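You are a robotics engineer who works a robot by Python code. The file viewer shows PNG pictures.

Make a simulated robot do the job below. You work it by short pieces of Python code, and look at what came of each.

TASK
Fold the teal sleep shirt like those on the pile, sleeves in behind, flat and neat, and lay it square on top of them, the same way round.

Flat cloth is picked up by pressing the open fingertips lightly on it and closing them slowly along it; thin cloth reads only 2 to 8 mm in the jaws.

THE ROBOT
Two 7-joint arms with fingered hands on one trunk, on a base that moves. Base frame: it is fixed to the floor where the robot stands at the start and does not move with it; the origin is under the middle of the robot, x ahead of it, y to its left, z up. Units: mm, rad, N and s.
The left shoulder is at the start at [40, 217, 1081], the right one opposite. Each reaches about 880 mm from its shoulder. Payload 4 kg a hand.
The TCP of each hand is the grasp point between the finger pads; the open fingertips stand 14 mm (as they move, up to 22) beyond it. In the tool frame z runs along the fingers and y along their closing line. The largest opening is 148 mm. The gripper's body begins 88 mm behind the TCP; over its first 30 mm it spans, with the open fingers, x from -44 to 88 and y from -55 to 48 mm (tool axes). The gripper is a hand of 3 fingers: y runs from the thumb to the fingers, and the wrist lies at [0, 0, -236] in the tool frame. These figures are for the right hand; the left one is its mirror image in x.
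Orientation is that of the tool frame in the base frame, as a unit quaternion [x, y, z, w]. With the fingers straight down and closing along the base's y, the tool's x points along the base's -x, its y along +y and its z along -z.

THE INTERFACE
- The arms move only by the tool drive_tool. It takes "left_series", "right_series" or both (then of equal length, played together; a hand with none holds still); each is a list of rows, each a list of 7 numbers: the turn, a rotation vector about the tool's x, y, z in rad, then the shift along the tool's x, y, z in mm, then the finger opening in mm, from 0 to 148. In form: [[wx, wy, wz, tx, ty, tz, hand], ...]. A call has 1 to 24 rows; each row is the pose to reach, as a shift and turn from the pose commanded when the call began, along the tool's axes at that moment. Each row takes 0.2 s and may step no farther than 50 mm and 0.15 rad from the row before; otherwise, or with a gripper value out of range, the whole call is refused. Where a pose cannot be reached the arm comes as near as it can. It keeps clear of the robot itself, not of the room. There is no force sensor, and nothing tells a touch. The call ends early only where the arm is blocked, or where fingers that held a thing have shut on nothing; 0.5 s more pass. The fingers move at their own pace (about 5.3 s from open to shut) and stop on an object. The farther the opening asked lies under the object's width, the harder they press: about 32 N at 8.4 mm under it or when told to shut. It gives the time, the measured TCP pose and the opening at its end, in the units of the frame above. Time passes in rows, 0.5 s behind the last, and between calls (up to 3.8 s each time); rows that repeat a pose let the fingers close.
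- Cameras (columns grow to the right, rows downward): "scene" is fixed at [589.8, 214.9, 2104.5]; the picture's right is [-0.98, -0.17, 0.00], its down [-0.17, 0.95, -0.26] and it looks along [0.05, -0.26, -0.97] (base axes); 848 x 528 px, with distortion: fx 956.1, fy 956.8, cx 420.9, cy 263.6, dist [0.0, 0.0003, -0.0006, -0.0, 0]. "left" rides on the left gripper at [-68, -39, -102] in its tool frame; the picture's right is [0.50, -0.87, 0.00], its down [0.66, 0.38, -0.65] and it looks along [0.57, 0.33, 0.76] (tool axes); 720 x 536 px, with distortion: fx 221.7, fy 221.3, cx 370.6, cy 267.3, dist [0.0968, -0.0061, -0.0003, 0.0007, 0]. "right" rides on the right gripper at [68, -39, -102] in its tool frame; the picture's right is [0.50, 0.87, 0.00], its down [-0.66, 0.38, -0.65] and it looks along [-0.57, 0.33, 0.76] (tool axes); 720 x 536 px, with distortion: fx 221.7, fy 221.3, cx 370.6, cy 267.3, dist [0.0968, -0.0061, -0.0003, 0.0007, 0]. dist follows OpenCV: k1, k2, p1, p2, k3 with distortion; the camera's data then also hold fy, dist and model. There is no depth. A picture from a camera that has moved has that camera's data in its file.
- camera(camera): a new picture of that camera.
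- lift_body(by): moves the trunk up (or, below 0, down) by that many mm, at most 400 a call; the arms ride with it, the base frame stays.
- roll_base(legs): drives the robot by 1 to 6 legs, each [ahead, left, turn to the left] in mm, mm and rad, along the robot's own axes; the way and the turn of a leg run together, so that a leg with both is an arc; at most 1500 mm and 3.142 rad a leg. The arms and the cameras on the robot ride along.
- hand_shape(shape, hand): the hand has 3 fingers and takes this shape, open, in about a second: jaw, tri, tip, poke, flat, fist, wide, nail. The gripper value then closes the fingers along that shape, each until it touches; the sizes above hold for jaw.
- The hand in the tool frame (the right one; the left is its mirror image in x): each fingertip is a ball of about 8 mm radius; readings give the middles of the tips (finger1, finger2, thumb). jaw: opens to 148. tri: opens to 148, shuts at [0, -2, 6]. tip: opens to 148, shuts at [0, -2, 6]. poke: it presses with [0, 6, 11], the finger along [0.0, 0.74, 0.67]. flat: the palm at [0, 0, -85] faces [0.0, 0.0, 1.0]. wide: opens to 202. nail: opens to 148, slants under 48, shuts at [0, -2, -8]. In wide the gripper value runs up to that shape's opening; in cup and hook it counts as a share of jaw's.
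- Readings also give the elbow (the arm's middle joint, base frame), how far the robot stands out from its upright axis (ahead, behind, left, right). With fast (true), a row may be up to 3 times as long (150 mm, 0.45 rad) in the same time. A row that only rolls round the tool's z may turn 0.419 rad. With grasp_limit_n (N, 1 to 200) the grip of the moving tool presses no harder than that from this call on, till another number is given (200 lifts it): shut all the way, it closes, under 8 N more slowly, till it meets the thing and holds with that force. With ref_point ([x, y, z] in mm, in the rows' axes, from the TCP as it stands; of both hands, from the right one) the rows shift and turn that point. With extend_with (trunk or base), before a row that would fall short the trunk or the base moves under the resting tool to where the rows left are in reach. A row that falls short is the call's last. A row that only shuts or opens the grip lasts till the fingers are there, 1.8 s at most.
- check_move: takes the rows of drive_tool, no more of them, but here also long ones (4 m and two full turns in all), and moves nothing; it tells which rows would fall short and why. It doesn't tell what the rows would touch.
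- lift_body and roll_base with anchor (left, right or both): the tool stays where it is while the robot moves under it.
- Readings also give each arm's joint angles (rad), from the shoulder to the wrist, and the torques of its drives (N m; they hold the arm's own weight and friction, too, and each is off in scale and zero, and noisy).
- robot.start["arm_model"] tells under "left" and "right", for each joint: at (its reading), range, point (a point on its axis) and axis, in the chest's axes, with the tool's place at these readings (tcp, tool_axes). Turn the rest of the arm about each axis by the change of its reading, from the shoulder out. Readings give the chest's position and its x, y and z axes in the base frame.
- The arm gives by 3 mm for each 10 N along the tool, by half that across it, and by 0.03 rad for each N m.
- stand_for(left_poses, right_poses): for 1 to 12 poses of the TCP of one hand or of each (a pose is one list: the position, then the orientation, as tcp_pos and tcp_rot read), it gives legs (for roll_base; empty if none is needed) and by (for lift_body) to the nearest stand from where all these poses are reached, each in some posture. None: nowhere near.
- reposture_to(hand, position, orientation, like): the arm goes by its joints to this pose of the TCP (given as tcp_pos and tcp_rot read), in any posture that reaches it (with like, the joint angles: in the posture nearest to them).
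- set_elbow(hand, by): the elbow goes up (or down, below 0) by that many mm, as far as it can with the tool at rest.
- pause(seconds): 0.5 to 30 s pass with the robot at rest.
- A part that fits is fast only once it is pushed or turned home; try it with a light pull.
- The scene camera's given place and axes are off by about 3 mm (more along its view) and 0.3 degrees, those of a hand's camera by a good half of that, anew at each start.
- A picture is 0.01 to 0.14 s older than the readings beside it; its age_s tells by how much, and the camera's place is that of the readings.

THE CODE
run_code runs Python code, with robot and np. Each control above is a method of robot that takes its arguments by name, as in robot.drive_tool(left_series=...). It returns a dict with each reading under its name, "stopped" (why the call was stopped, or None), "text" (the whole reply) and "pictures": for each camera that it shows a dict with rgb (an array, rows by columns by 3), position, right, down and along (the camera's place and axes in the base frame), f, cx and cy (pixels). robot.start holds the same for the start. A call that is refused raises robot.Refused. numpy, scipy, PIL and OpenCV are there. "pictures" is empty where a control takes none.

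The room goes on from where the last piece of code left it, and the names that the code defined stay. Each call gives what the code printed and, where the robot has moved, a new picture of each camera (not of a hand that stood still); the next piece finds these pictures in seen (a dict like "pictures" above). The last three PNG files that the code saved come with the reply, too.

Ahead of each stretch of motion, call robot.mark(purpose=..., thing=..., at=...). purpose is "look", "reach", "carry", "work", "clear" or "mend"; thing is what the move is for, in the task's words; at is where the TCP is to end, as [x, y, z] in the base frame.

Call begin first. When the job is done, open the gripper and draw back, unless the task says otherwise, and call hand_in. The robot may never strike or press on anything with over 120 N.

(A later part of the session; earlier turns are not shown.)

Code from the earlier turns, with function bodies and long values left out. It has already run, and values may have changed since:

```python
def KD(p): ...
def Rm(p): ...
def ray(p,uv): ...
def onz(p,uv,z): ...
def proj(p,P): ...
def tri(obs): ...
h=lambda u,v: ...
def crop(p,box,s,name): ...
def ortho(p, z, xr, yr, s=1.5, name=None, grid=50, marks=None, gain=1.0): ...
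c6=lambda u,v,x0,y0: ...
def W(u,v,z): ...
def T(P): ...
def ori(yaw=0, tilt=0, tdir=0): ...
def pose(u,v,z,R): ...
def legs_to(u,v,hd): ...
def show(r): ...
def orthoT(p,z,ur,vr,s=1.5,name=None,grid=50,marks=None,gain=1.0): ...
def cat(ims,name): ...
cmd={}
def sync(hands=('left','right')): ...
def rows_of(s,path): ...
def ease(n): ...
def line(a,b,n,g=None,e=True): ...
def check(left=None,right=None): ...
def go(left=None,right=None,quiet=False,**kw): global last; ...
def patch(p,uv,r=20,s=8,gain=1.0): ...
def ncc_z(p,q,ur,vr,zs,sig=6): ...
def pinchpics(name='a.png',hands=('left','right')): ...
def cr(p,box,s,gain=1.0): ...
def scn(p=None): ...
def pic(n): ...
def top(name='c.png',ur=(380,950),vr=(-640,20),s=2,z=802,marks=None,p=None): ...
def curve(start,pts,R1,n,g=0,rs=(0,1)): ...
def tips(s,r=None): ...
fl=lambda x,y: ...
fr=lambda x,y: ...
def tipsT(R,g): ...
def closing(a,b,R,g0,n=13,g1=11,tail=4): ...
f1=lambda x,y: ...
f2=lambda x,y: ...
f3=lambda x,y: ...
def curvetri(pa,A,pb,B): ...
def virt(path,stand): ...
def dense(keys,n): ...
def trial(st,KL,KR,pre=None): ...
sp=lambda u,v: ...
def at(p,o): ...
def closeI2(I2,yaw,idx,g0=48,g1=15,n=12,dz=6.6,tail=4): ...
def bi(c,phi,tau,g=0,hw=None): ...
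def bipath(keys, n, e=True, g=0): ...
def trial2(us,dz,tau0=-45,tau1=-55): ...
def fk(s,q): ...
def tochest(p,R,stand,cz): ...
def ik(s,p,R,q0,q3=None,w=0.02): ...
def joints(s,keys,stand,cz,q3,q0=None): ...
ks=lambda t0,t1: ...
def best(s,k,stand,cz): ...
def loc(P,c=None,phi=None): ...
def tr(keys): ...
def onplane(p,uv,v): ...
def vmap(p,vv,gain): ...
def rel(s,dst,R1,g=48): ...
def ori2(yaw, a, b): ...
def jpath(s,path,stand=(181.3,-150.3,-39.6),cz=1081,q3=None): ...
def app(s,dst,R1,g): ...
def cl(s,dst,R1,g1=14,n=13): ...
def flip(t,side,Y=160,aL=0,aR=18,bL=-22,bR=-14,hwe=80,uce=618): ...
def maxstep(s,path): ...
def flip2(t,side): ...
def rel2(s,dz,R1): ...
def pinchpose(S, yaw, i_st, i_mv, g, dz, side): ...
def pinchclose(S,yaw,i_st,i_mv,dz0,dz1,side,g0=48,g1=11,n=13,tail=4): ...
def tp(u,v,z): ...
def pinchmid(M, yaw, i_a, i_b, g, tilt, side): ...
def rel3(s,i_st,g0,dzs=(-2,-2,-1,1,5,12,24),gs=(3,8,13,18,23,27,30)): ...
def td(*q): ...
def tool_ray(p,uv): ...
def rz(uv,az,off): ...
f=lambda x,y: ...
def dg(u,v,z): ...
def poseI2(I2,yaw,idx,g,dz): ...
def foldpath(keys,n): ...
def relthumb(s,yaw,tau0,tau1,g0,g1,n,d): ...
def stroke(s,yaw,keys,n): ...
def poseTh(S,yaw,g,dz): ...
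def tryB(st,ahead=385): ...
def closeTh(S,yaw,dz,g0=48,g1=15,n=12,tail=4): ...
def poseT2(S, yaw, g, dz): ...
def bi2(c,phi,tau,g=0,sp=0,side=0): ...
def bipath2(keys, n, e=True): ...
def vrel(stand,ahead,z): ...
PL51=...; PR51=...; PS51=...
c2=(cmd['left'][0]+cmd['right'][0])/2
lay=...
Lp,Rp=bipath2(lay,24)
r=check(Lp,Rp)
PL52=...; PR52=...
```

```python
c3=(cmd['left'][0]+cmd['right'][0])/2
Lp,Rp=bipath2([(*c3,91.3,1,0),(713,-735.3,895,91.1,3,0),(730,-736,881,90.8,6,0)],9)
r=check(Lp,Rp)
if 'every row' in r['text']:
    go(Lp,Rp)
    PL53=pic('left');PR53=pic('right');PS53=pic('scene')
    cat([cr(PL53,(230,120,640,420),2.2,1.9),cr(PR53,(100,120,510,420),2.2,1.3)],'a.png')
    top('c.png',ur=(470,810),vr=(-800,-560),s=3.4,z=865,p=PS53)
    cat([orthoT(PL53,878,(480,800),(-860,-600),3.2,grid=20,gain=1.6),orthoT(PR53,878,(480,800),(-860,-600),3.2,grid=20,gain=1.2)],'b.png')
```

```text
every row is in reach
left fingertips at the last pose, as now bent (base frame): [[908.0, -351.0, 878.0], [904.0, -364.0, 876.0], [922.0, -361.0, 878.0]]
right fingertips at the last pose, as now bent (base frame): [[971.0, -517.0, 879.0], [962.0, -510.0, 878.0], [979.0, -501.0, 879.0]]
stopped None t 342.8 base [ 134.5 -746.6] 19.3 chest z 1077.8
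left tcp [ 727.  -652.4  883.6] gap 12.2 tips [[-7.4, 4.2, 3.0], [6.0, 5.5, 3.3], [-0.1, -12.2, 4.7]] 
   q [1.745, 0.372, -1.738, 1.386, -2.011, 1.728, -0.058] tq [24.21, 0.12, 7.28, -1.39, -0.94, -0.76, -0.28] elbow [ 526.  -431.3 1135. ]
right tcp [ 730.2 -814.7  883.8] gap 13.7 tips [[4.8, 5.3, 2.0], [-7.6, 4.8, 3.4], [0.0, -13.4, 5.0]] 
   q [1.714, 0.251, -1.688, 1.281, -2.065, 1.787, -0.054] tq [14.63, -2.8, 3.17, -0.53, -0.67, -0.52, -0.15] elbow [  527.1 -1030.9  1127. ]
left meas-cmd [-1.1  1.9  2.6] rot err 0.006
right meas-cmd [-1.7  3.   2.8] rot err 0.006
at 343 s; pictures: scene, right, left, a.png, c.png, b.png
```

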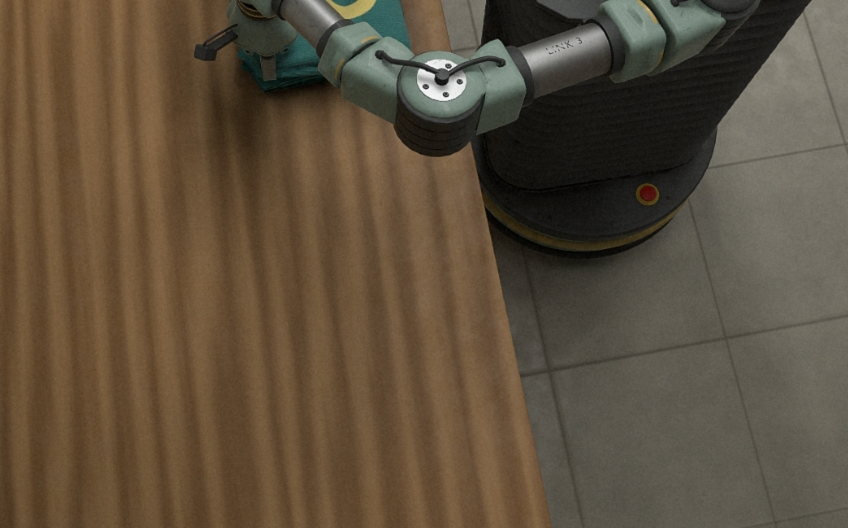

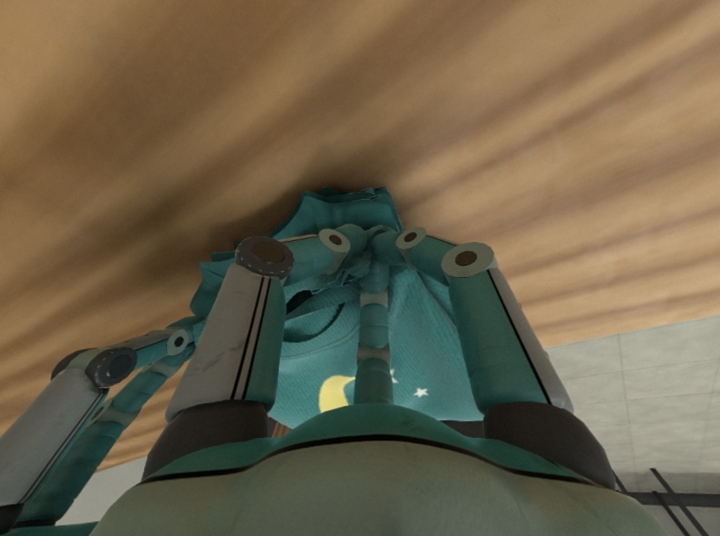

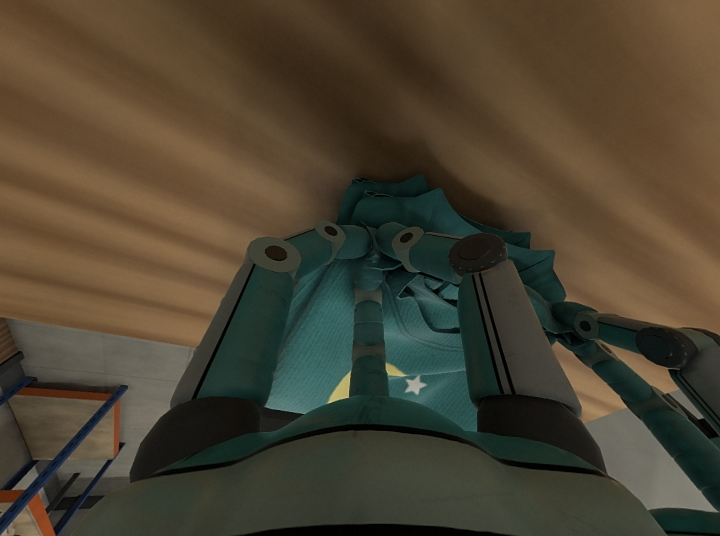

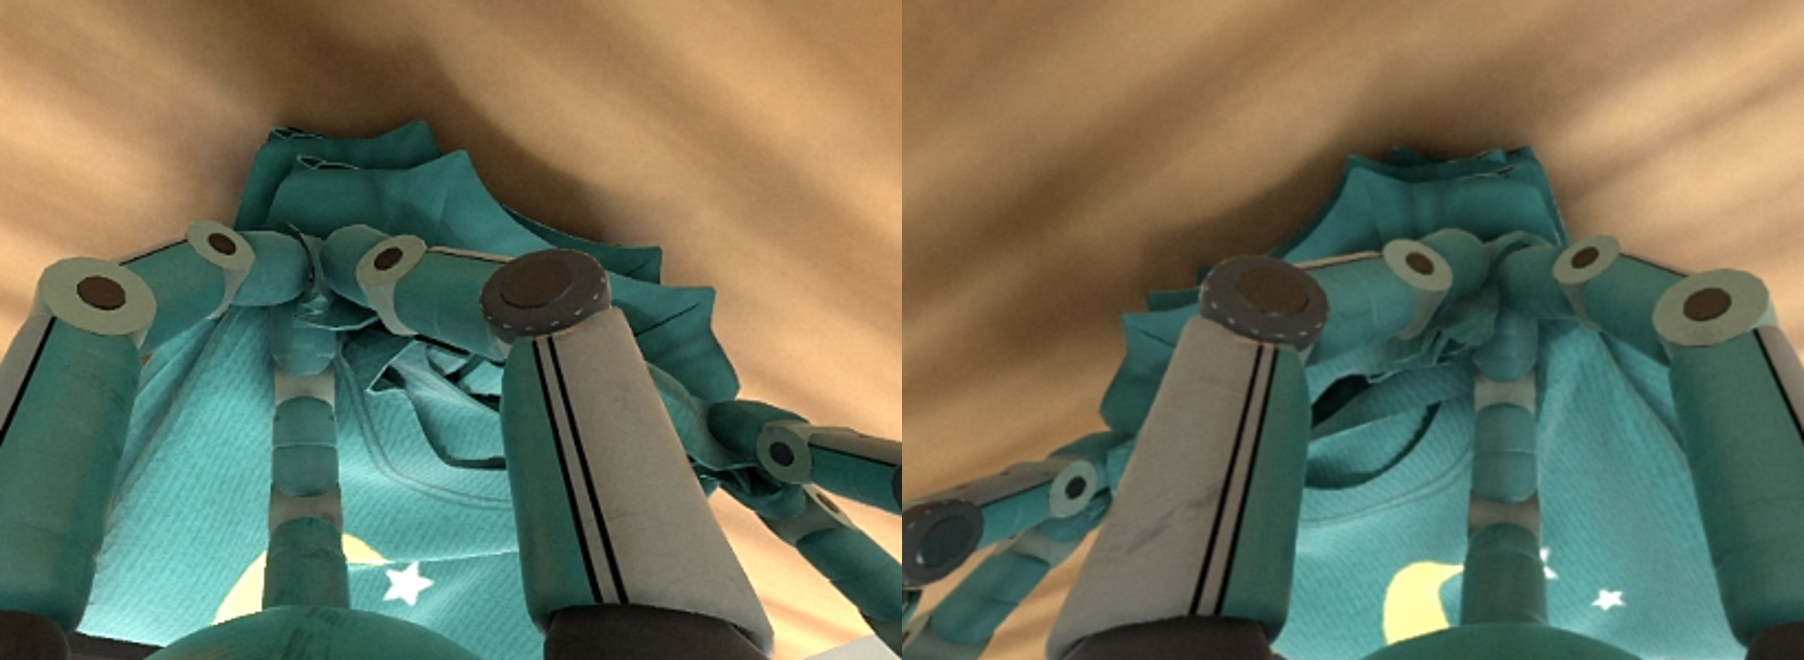

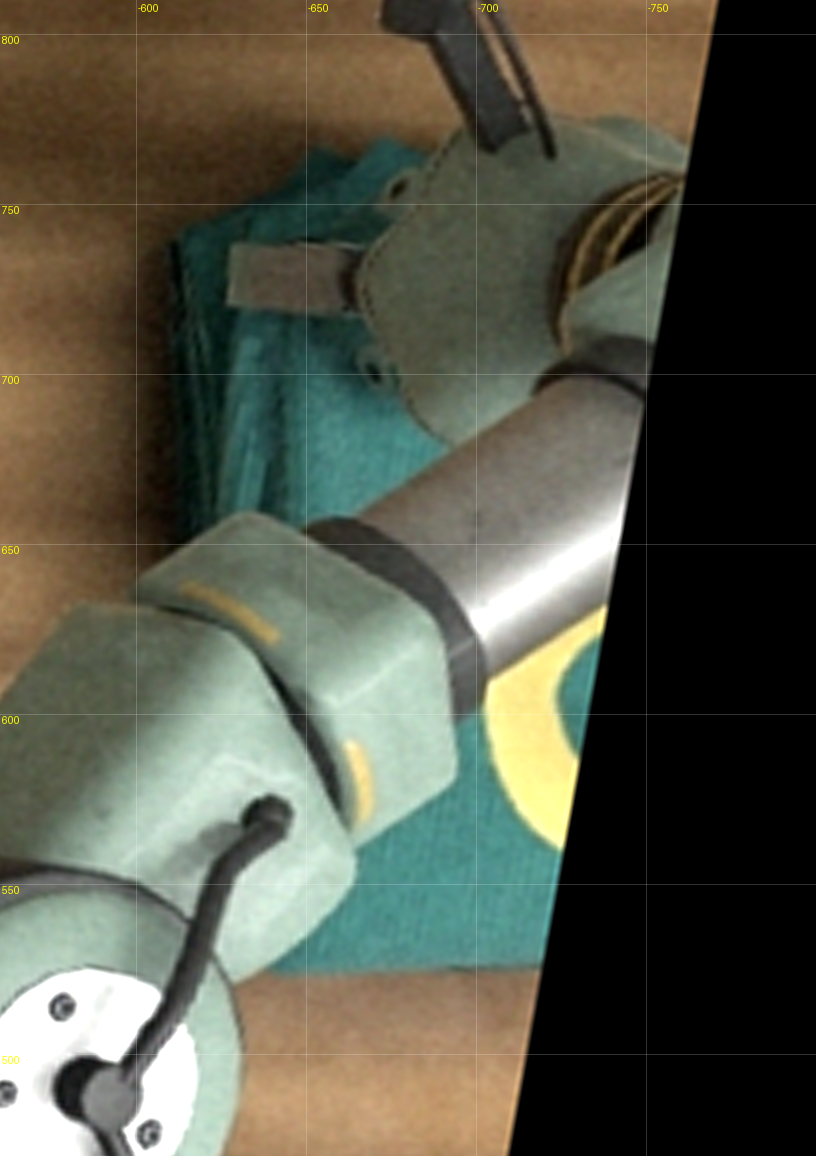

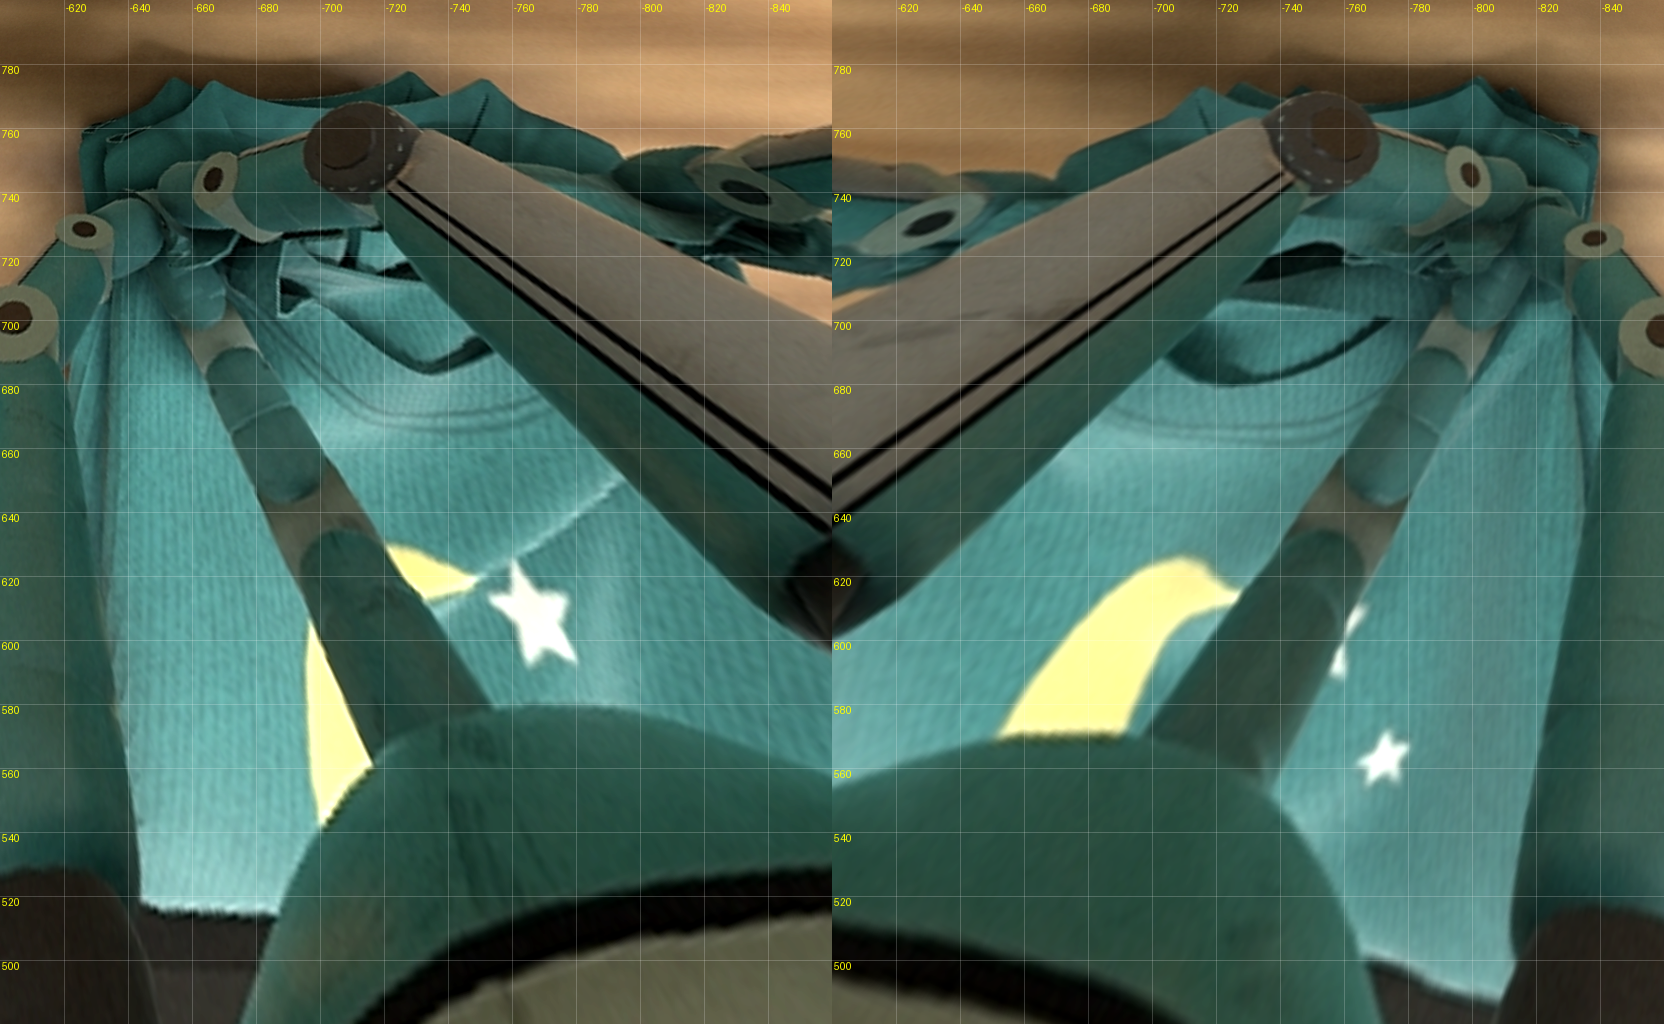

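```python
YL,YR=58.8,118.8
def relnear(s,yaw,idx,tau0,tau1,g0,g1,n,dz):
    p,R,_=cmd[s];S=p+tipsT(R,g0)[idx];out=[]
    for i in range(n):
        t=(i+1)/n;g=g0+(g1-g0)*t;R=ori(yaw,tau0+(tau1-tau0)*t,-1.2)
        out.append((S+np.array([0,0,dz*min(1,3*t)])-tipsT(R,g)[idx],R,g))
    return out
print(tips('left').round(1),tips('right').round(1))
Lp=relnear('left',YL,0,6,20,8,48,10,6);Rp=relnear('right',YR,1,6,20,8,48,10,6)
Lp=[(p,R,max(g,15)) for p,R,g in Lp];Rp=[(p,R,max(g,16)) for p,R,g in Rp]
print((Lp[-1][0]+tipsT(Lp[-1][1],48)).round(1),(Rp[-1][0]+tipsT(Rp[-1][1],48)).round(1))
r=check(Lp,Rp)
if 'every row' in r['text']:
    robot.mark(purpose='clear',thing='folded teal sleep shirt',at=list(map(float,W(*Lp[-1][0]))))
    go(Lp,Rp);print(tips('left').round(1),tips('right').round(1))
    PL54=pic('left');PR54=pic('right');PS54=pic('scene')
    cat([cr(PL54,(230,120,640,420),2.2,1.9),cr(PR54,(100,120,510,420),2.2,1.3)],'a.png')
    top('c.png',ur=(470,810),vr=(-800,-560),s=3.4,z=865,p=PS54)
    cat([orthoT(PL54,872,(480,800),(-860,-600),3.2,grid=20,gain=1.6),orthoT(PR54,872,(480,800),(-860,-600),3.2,grid=20,gain=1.2)],'b.png')
```

```text
[[ 727.6 -643.9  880.6]
 [ 719.6 -654.6  879.5]
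 [ 737.9 -658.7  880.1]] [[ 728.1 -821.5  881.6]
 [ 722.7 -810.4  879.6]
 [ 742.4 -808.3  880. ]]
[[ 718.3 -660.1  879.9]
 [ 745.3 -612.6  889.4]
 [ 770.4 -661.2  898.9]] [[ 747.3 -860.1  889.4]
 [ 722.3 -811.5  879.9]
 [ 774.4 -812.6  898.9]]
every row is in reach
left fingertips at the last pose, as now bent (base frame): [[918.0, -336.0, 892.0], [915.0, -349.0, 890.0], [933.0, -347.0, 894.0]]
right fingertips at the last pose, as now bent (base frame): [[988.0, -523.0, 893.0], [979.0, -515.0, 890.0], [996.0, -506.0, 895.0]]
stopped None t 346.3 base [ 134.5 -746.6] 19.3 chest z 1078.3
left tcp [ 741.8 -642.6  895.1] gap 49.1 tips [[-27.2, 16.1, 6.4], [31.0, 18.3, 5.4], [-0.1, -31.9, 6.0]] 
   q [1.756, 0.464, -1.726, 1.611, -2.204, 1.602, 0.173] tq [25.96, -0.31, 9.0, -1.1, -0.09, -0.07, -0.3] elbow [ 515.4 -399.6 1137. ]
right tcp [ 745.1 -825.5  895.9] gap 49.0 tips [[29.0, 16.6, 6.1], [-31.0, 16.9, 7.1], [-0.1, -31.5, 6.2]] 
   q [1.712, 0.346, -1.66, 1.525, -2.278, 1.688, 0.171] tq [15.06, -3.35, 3.7, -0.18, -0.36, -0.19, -0.09] elbow [  519.6 -1065.5  1126. ]
left meas-cmd [-0.8  2.   0. ] rot err 0.01
right meas-cmd [-0.8  2.6  0.8] rot err 0.004
[[ 744.3 -611.1  888.7]
 [ 713.8 -659.8  879.6]
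 [ 769.6 -659.   898.9]] [[ 746.6 -858.9  890.3]
 [ 719.6 -806.6  878.9]
 [ 773.1 -810.2  899.3]]
at 346 s; pictures: scene, right, left, a.png, c.png, b.png
```

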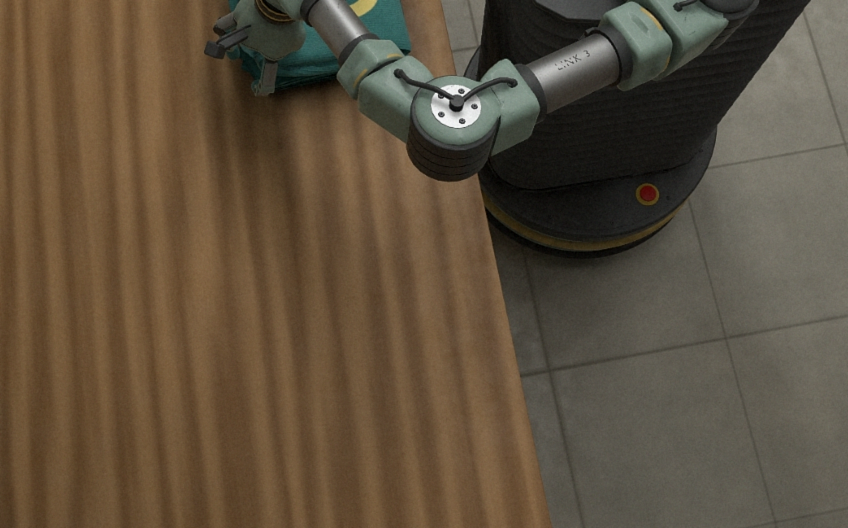

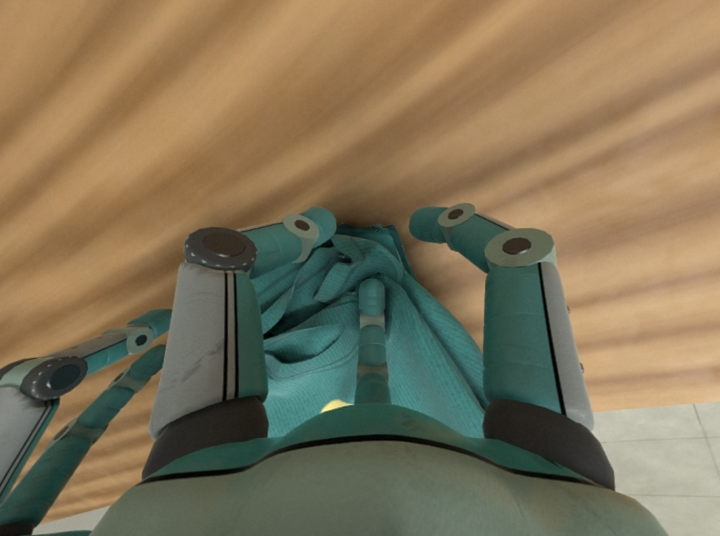

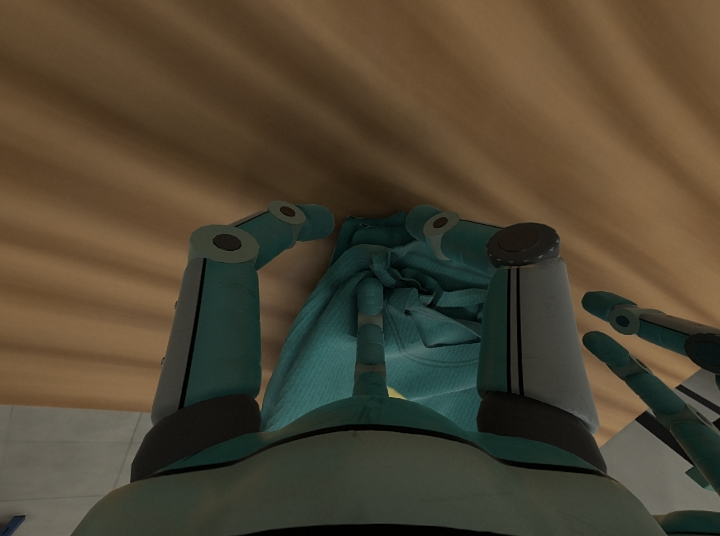

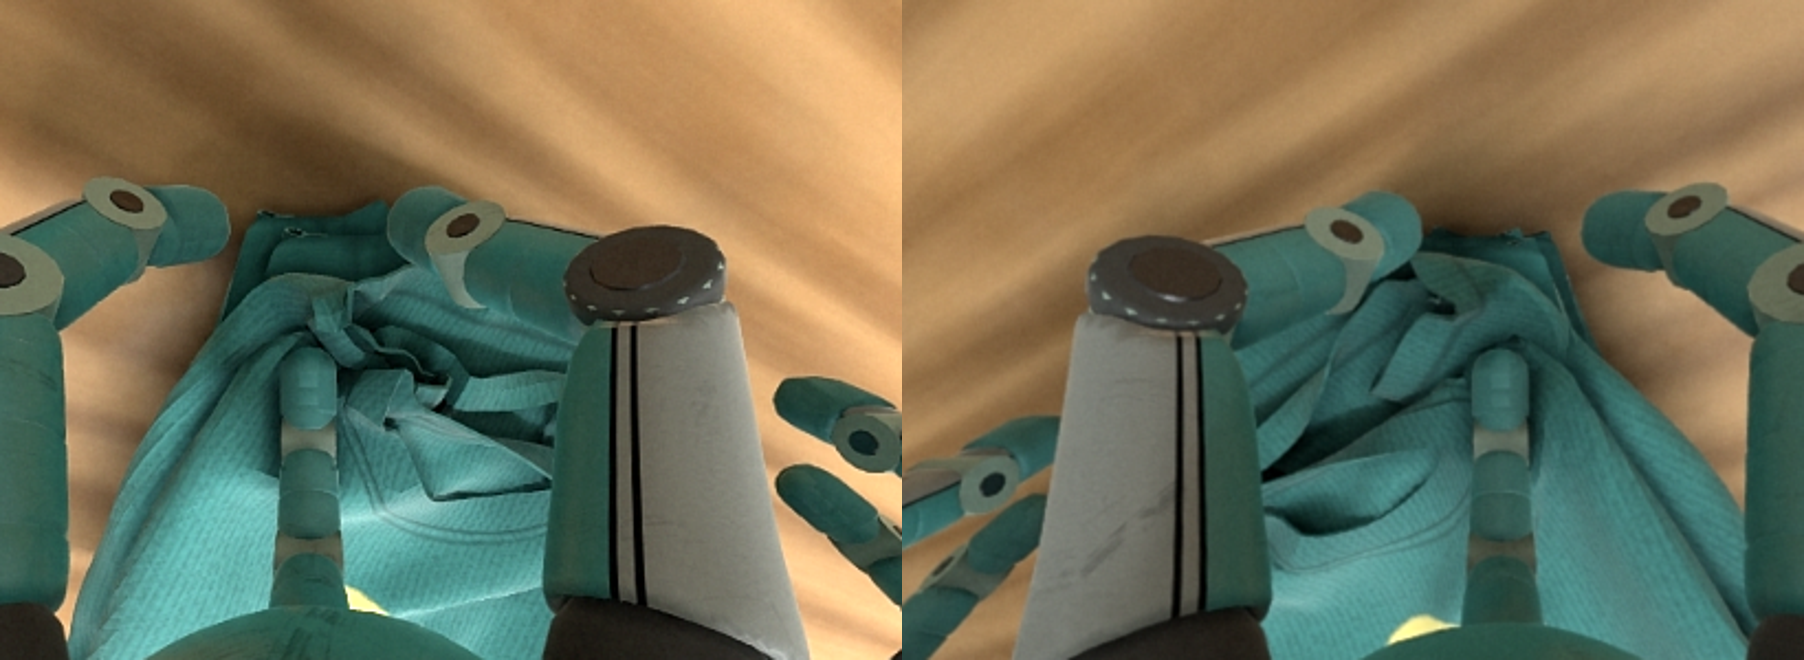

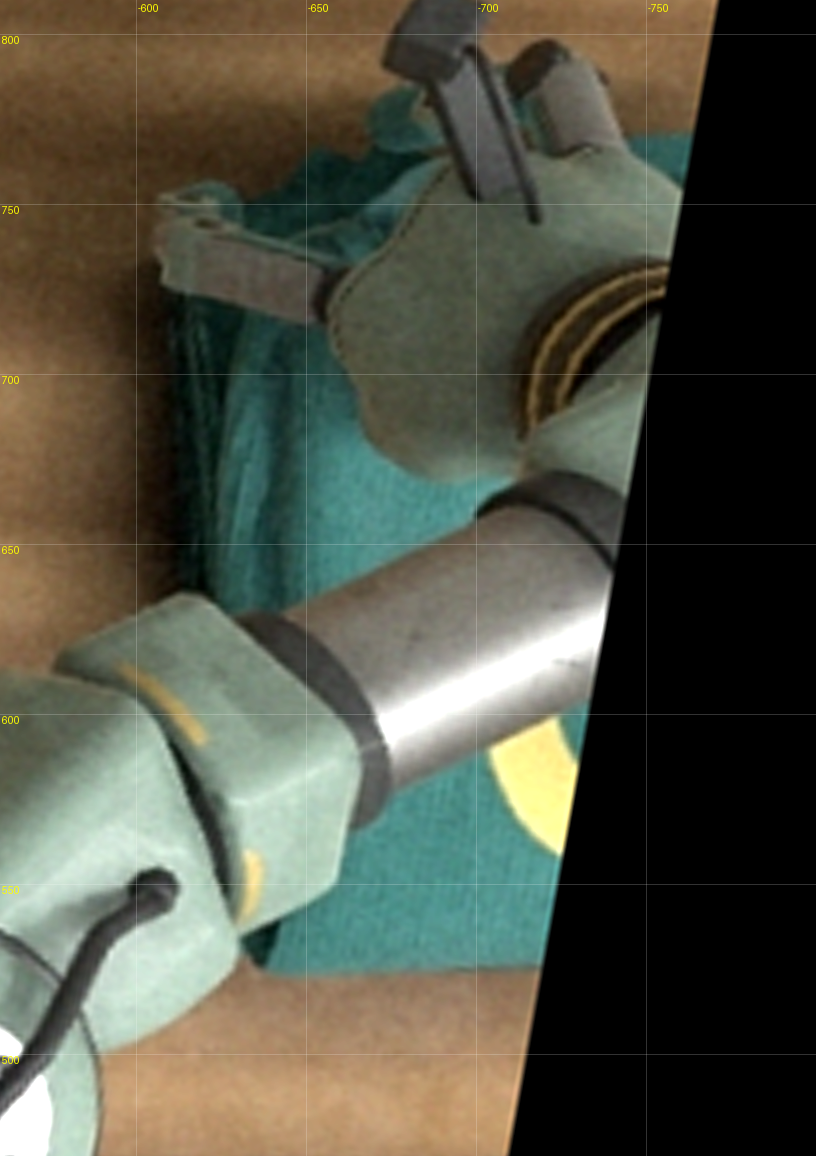

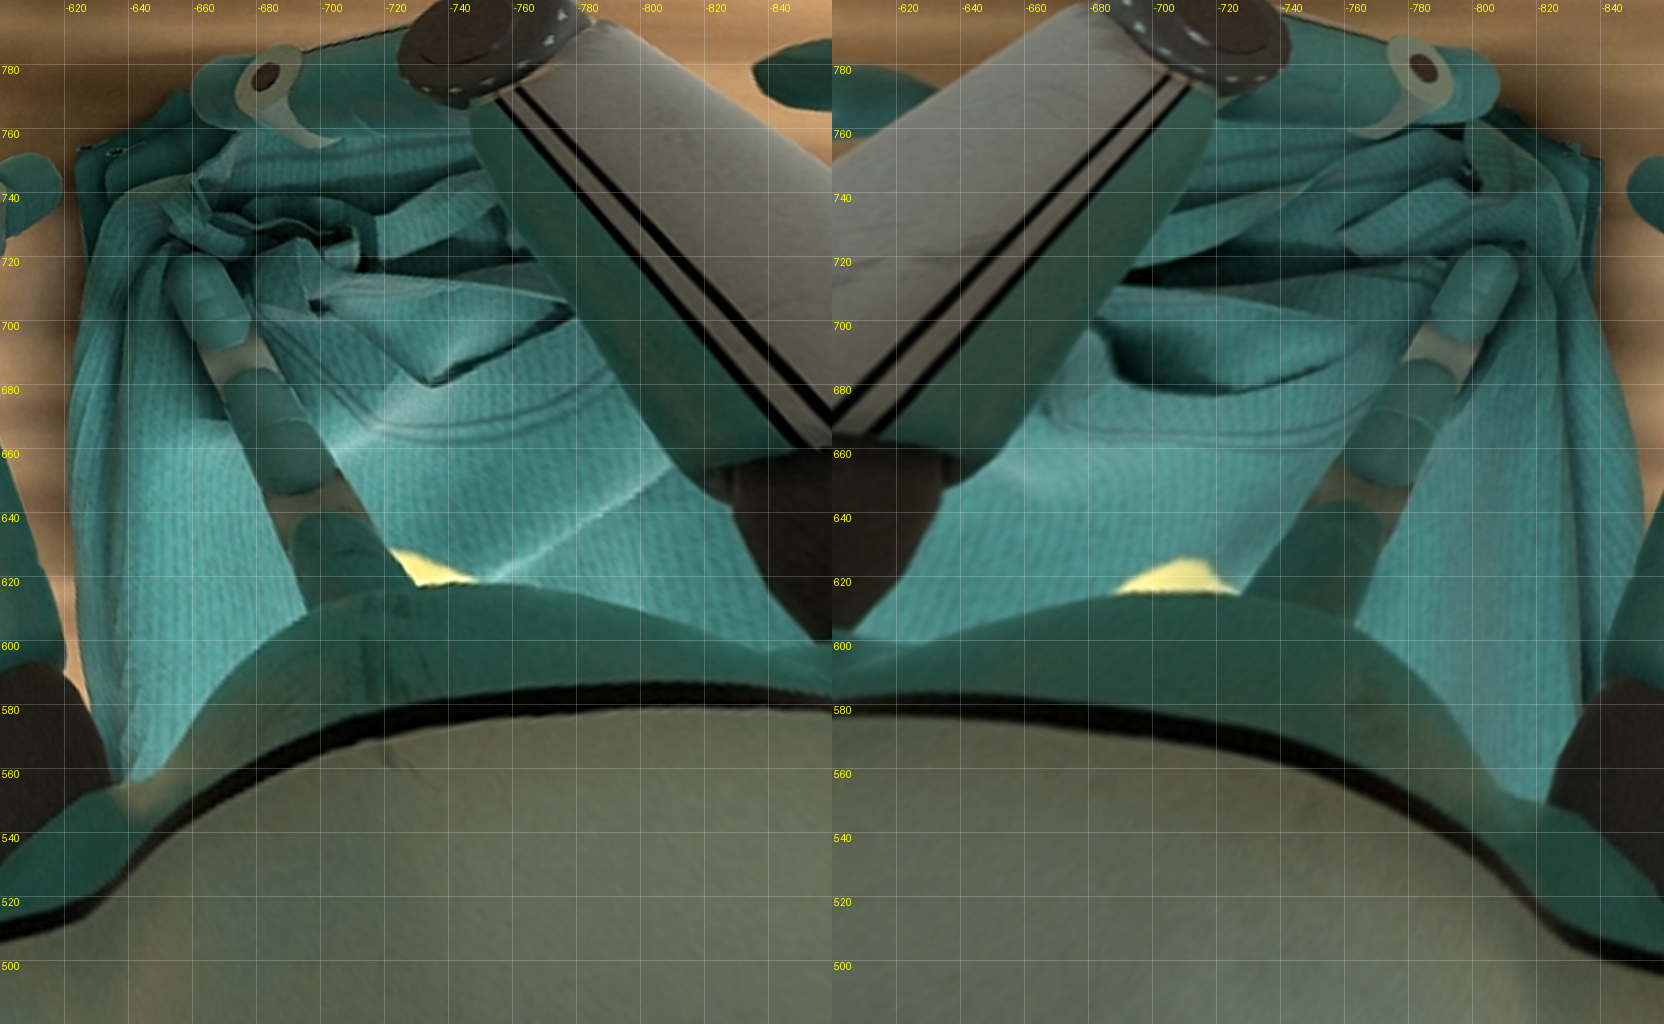

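```python
def sh(s,dv,g=None):
    p,R,g0=cmd[s];return (p+np.array(dv,float),R,g0 if g is None else g)
Lp=line(cmd['left'],sh('left',(15,2,-0.5)),5,g=48);Rp=line(cmd['right'],sh('right',(15,-3,0)),5,g=48)
robot.mark(purpose='work',thing='smooth the shoulders of the teal sleep shirt flat',at=list(map(float,W(*(cmd['left'][0]+[40,0,0])))))
go(Lp,Rp);print(tips('left').round(1),tips('right').round(1))
PL55=pic('left');PR55=pic('right');PS55=pic('scene')
cat([cr(PL55,(250,180,510,440),3.4,1.9),cr(PR55,(230,180,490,440),3.4,1.3)],'a.png')
cat([orthoT(scn(p),865,(470,810),(-800,-560),3.2,gain=1.6) for p in(PS54,PS55)],'c.png')
cat([orthoT(PL55,872,(580,800),(-860,-600),3.2,grid=20,gain=1.6),orthoT(PR55,872,(580,800),(-860,-600),3.2,grid=20,gain=1.2)],'b.png')
```

```text
stopped None t 348.6 base [ 136.5 -744.9] 19.2 chest z 1078.3
left tcp [ 758.  -641.2  894.5] gap 47.7 tips [[-27.2, 16.1, 6.4], [28.4, 16.3, 6.1], [-0.1, -31.9, 6.0]] 
   q [1.749, 0.445, -1.726, 1.536, -2.189, 1.588, 0.124] tq [28.03, -1.0, 9.55, -1.09, -0.28, -0.29, -0.23] elbow [ 518.3 -406.  1135. ]
right tcp [ 761.1 -828.5  895.8] gap 48.2 tips [[29.0, 16.6, 6.1], [-27.0, 16.2, 6.2], [-0.1, -31.5, 6.2]] 
   q [1.709, 0.33, -1.662, 1.452, -2.265, 1.669, 0.124] tq [15.18, -2.65, 4.27, 0.39, -0.41, -0.4, -0.1] elbow [  520.8 -1059.5  1125. ]
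left meas-cmd [ 0.4  1.4 -0.1] rot err 0.009
right meas-cmd [0.2 2.5 0.7] rot err 0.005
[[ 760.6 -609.7  888.1]
 [ 733.  -657.2  879.3]
 [ 785.7 -657.7  898.3]] [[ 762.6 -862.   890.3]
 [ 737.7 -812.8  880.5]
 [ 789.2 -813.3  899.2]]
at 349 s; pictures: scene, right, left, a.png, c.png, b.png
```

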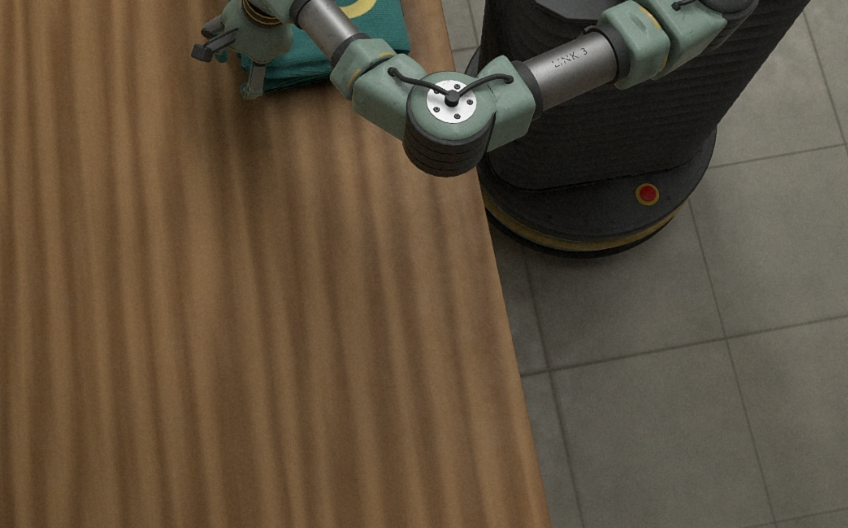

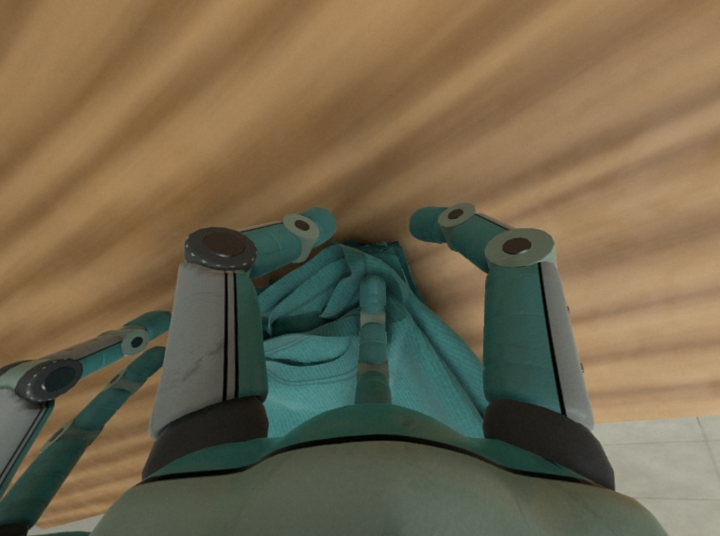

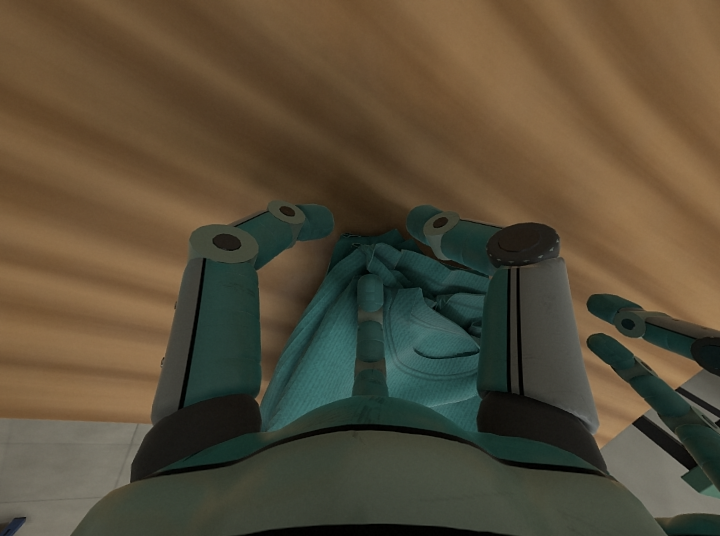

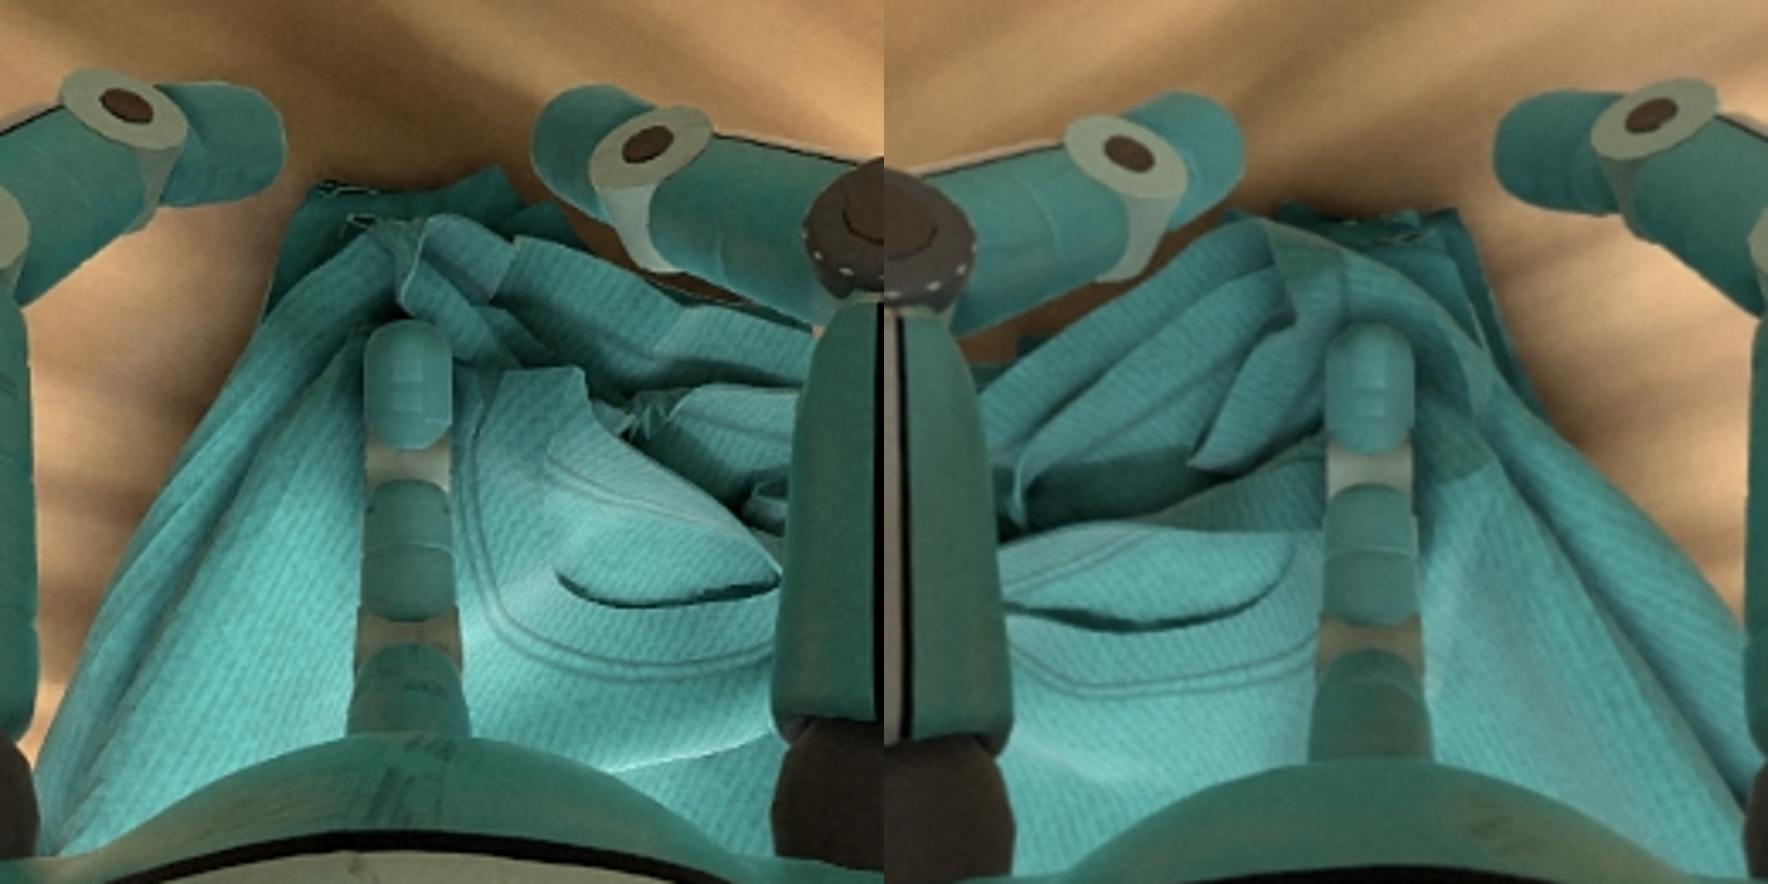

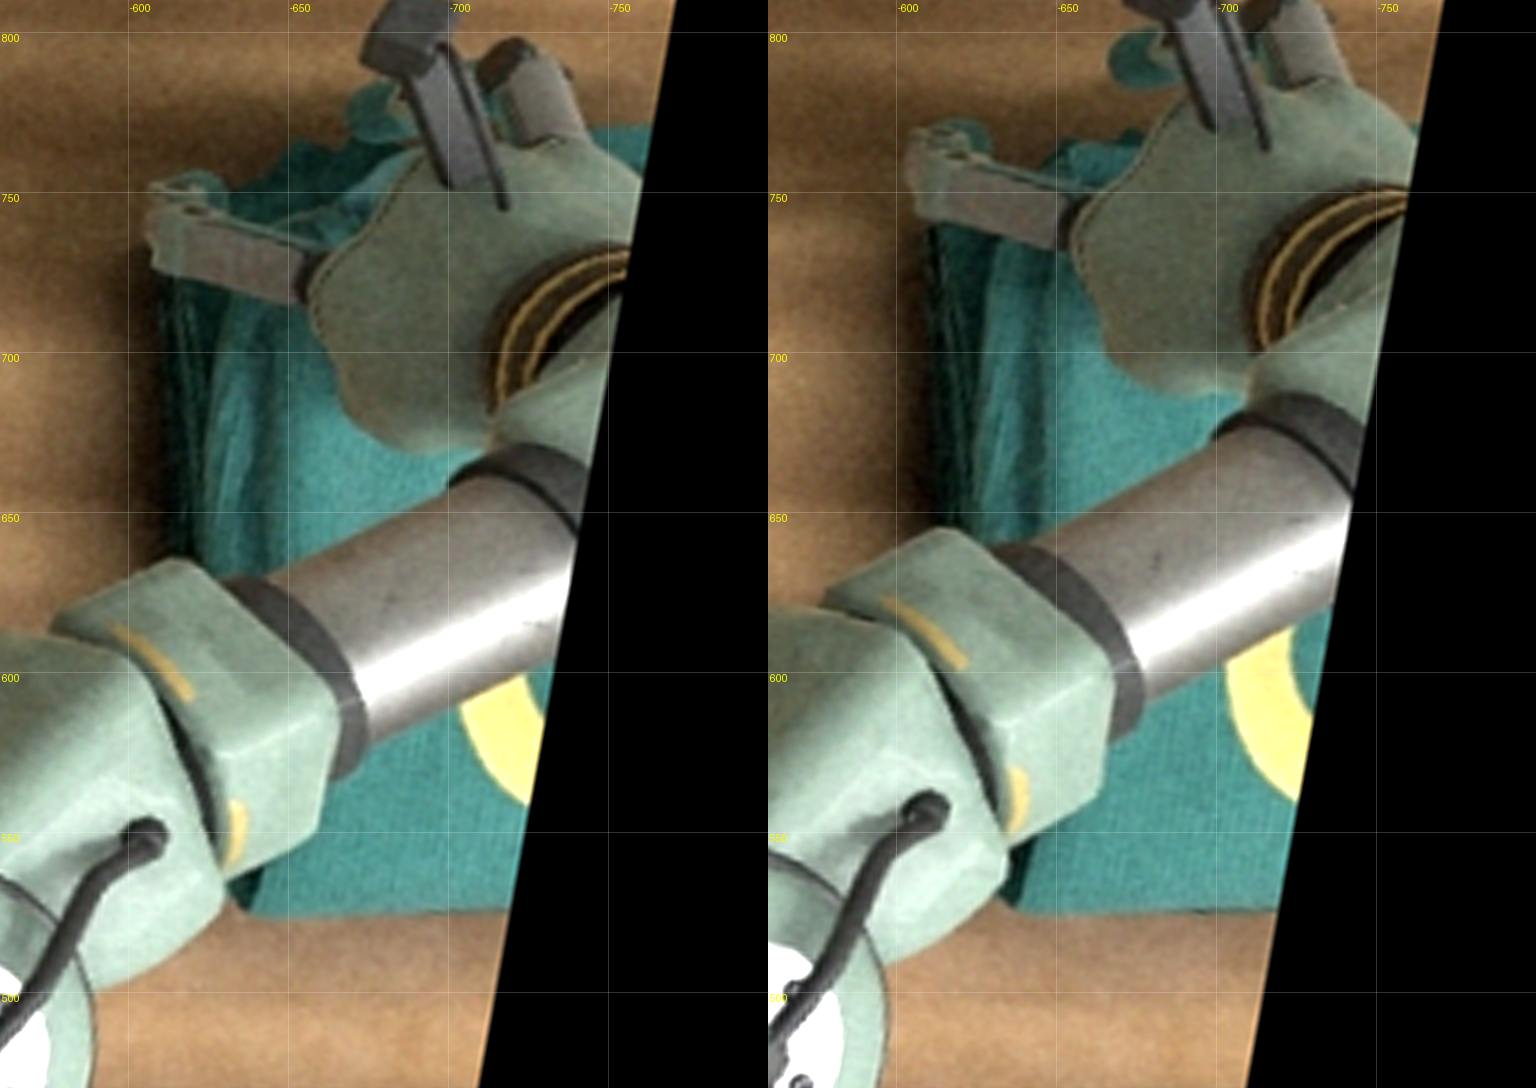

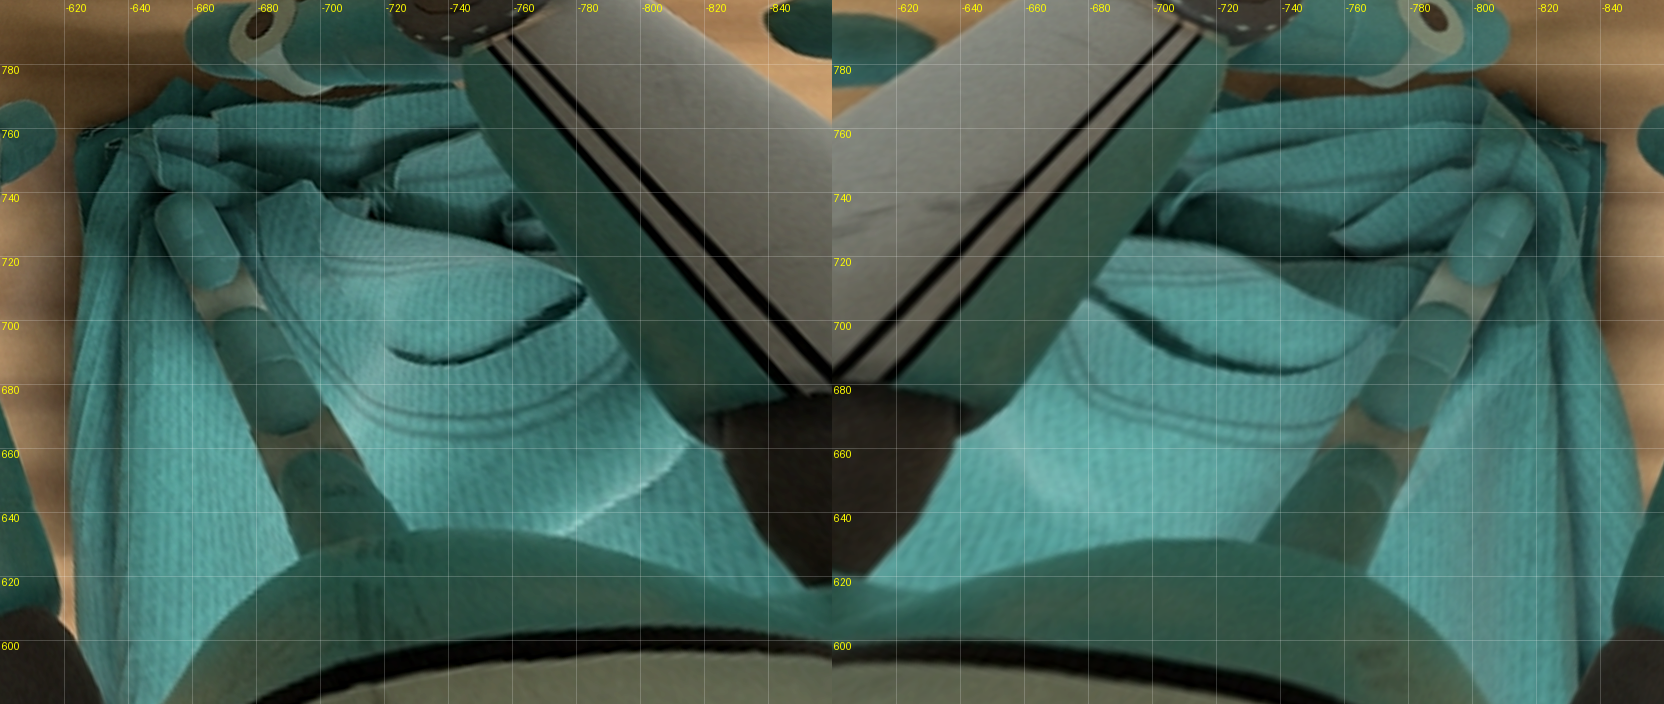

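```python
Lp=line(cmd['left'],sh('left',(26,6,-2)),7,g=48);Rp=line(cmd['right'],sh('right',(24,-7,-1.5)),7,g=48)
Lp+=curve(Lp[-1],[Lp[-1][0]+[5,0,18],(770,-645,955)],ori(YL,0),8,g=48);Rp+=curve(Rp[-1],[Rp[-1][0]+[5,0,18],(772,-827,955)],ori(YR,0),8,g=48)
r=check(Lp,Rp)
if 'every row' in r['text']:
    go(Lp,Rp)
    PL56=pic('left');PR56=pic('right');PS56=pic('scene')
    cat([cr(PL56,(250,140,610,440),2.5,1.9),cr(PR56,(130,140,490,440),2.5,1.3)],'a.png')
    top('c.png',ur=(470,810),vr=(-800,-560),s=3.4,z=865,p=PS56)
    cat([orthoT(PL56,872,(500,800),(-870,-600),3.2,grid=20,gain=1.6),orthoT(PR56,872,(500,800),(-870,-600),3.2,grid=20,gain=1.2)],'b.png')
```

```text
every row is in reach
left fingertips at the last pose, as now bent (base frame): [[935.0, -305.0, 949.0], [925.0, -360.0, 949.0], [977.0, -342.0, 949.0]]
right fingertips at the last pose, as now bent (base frame): [[1021.0, -536.0, 950.0], [980.0, -500.0, 949.0], [1031.0, -482.0, 950.0]]
stopped None t 353.2 base [ 136.5 -745. ] 19.2 chest z 1078.3
left tcp [ 770.  -642.9  954.6] gap 48.1 tips [[-27.2, 16.1, 6.4], [28.4, 16.3, 6.1], [-0.1, -31.9, 6.0]] 
   q [1.857, 0.208, -1.812, 0.901, -1.88, 1.951, -0.501] tq [30.52, 0.16, 7.26, -1.44, 0.07, -0.07, -0.23] elbow [ 528.9 -489.9 1175. ]
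right tcp [ 772.1 -824.4  955.3] gap 48.2 tips [[29.0, 16.6, 6.1], [-27.0, 16.2, 6.2], [-0.1, -31.5, 6.2]] 
   q [1.824, 0.073, -1.752, 0.745, -1.958, 2.016, -0.532] tq [16.38, -1.78, 2.64, -0.53, -0.14, -0.18, -0.11] elbow [ 526.3 -966.6 1166. ]
left meas-cmd [-0.   2.1 -0.4] rot err 0.005
right meas-cmd [0.1 2.6 0.3] rot err 0.006
at 353 s; pictures: scene, right, left, a.png, c.png, b.png
```

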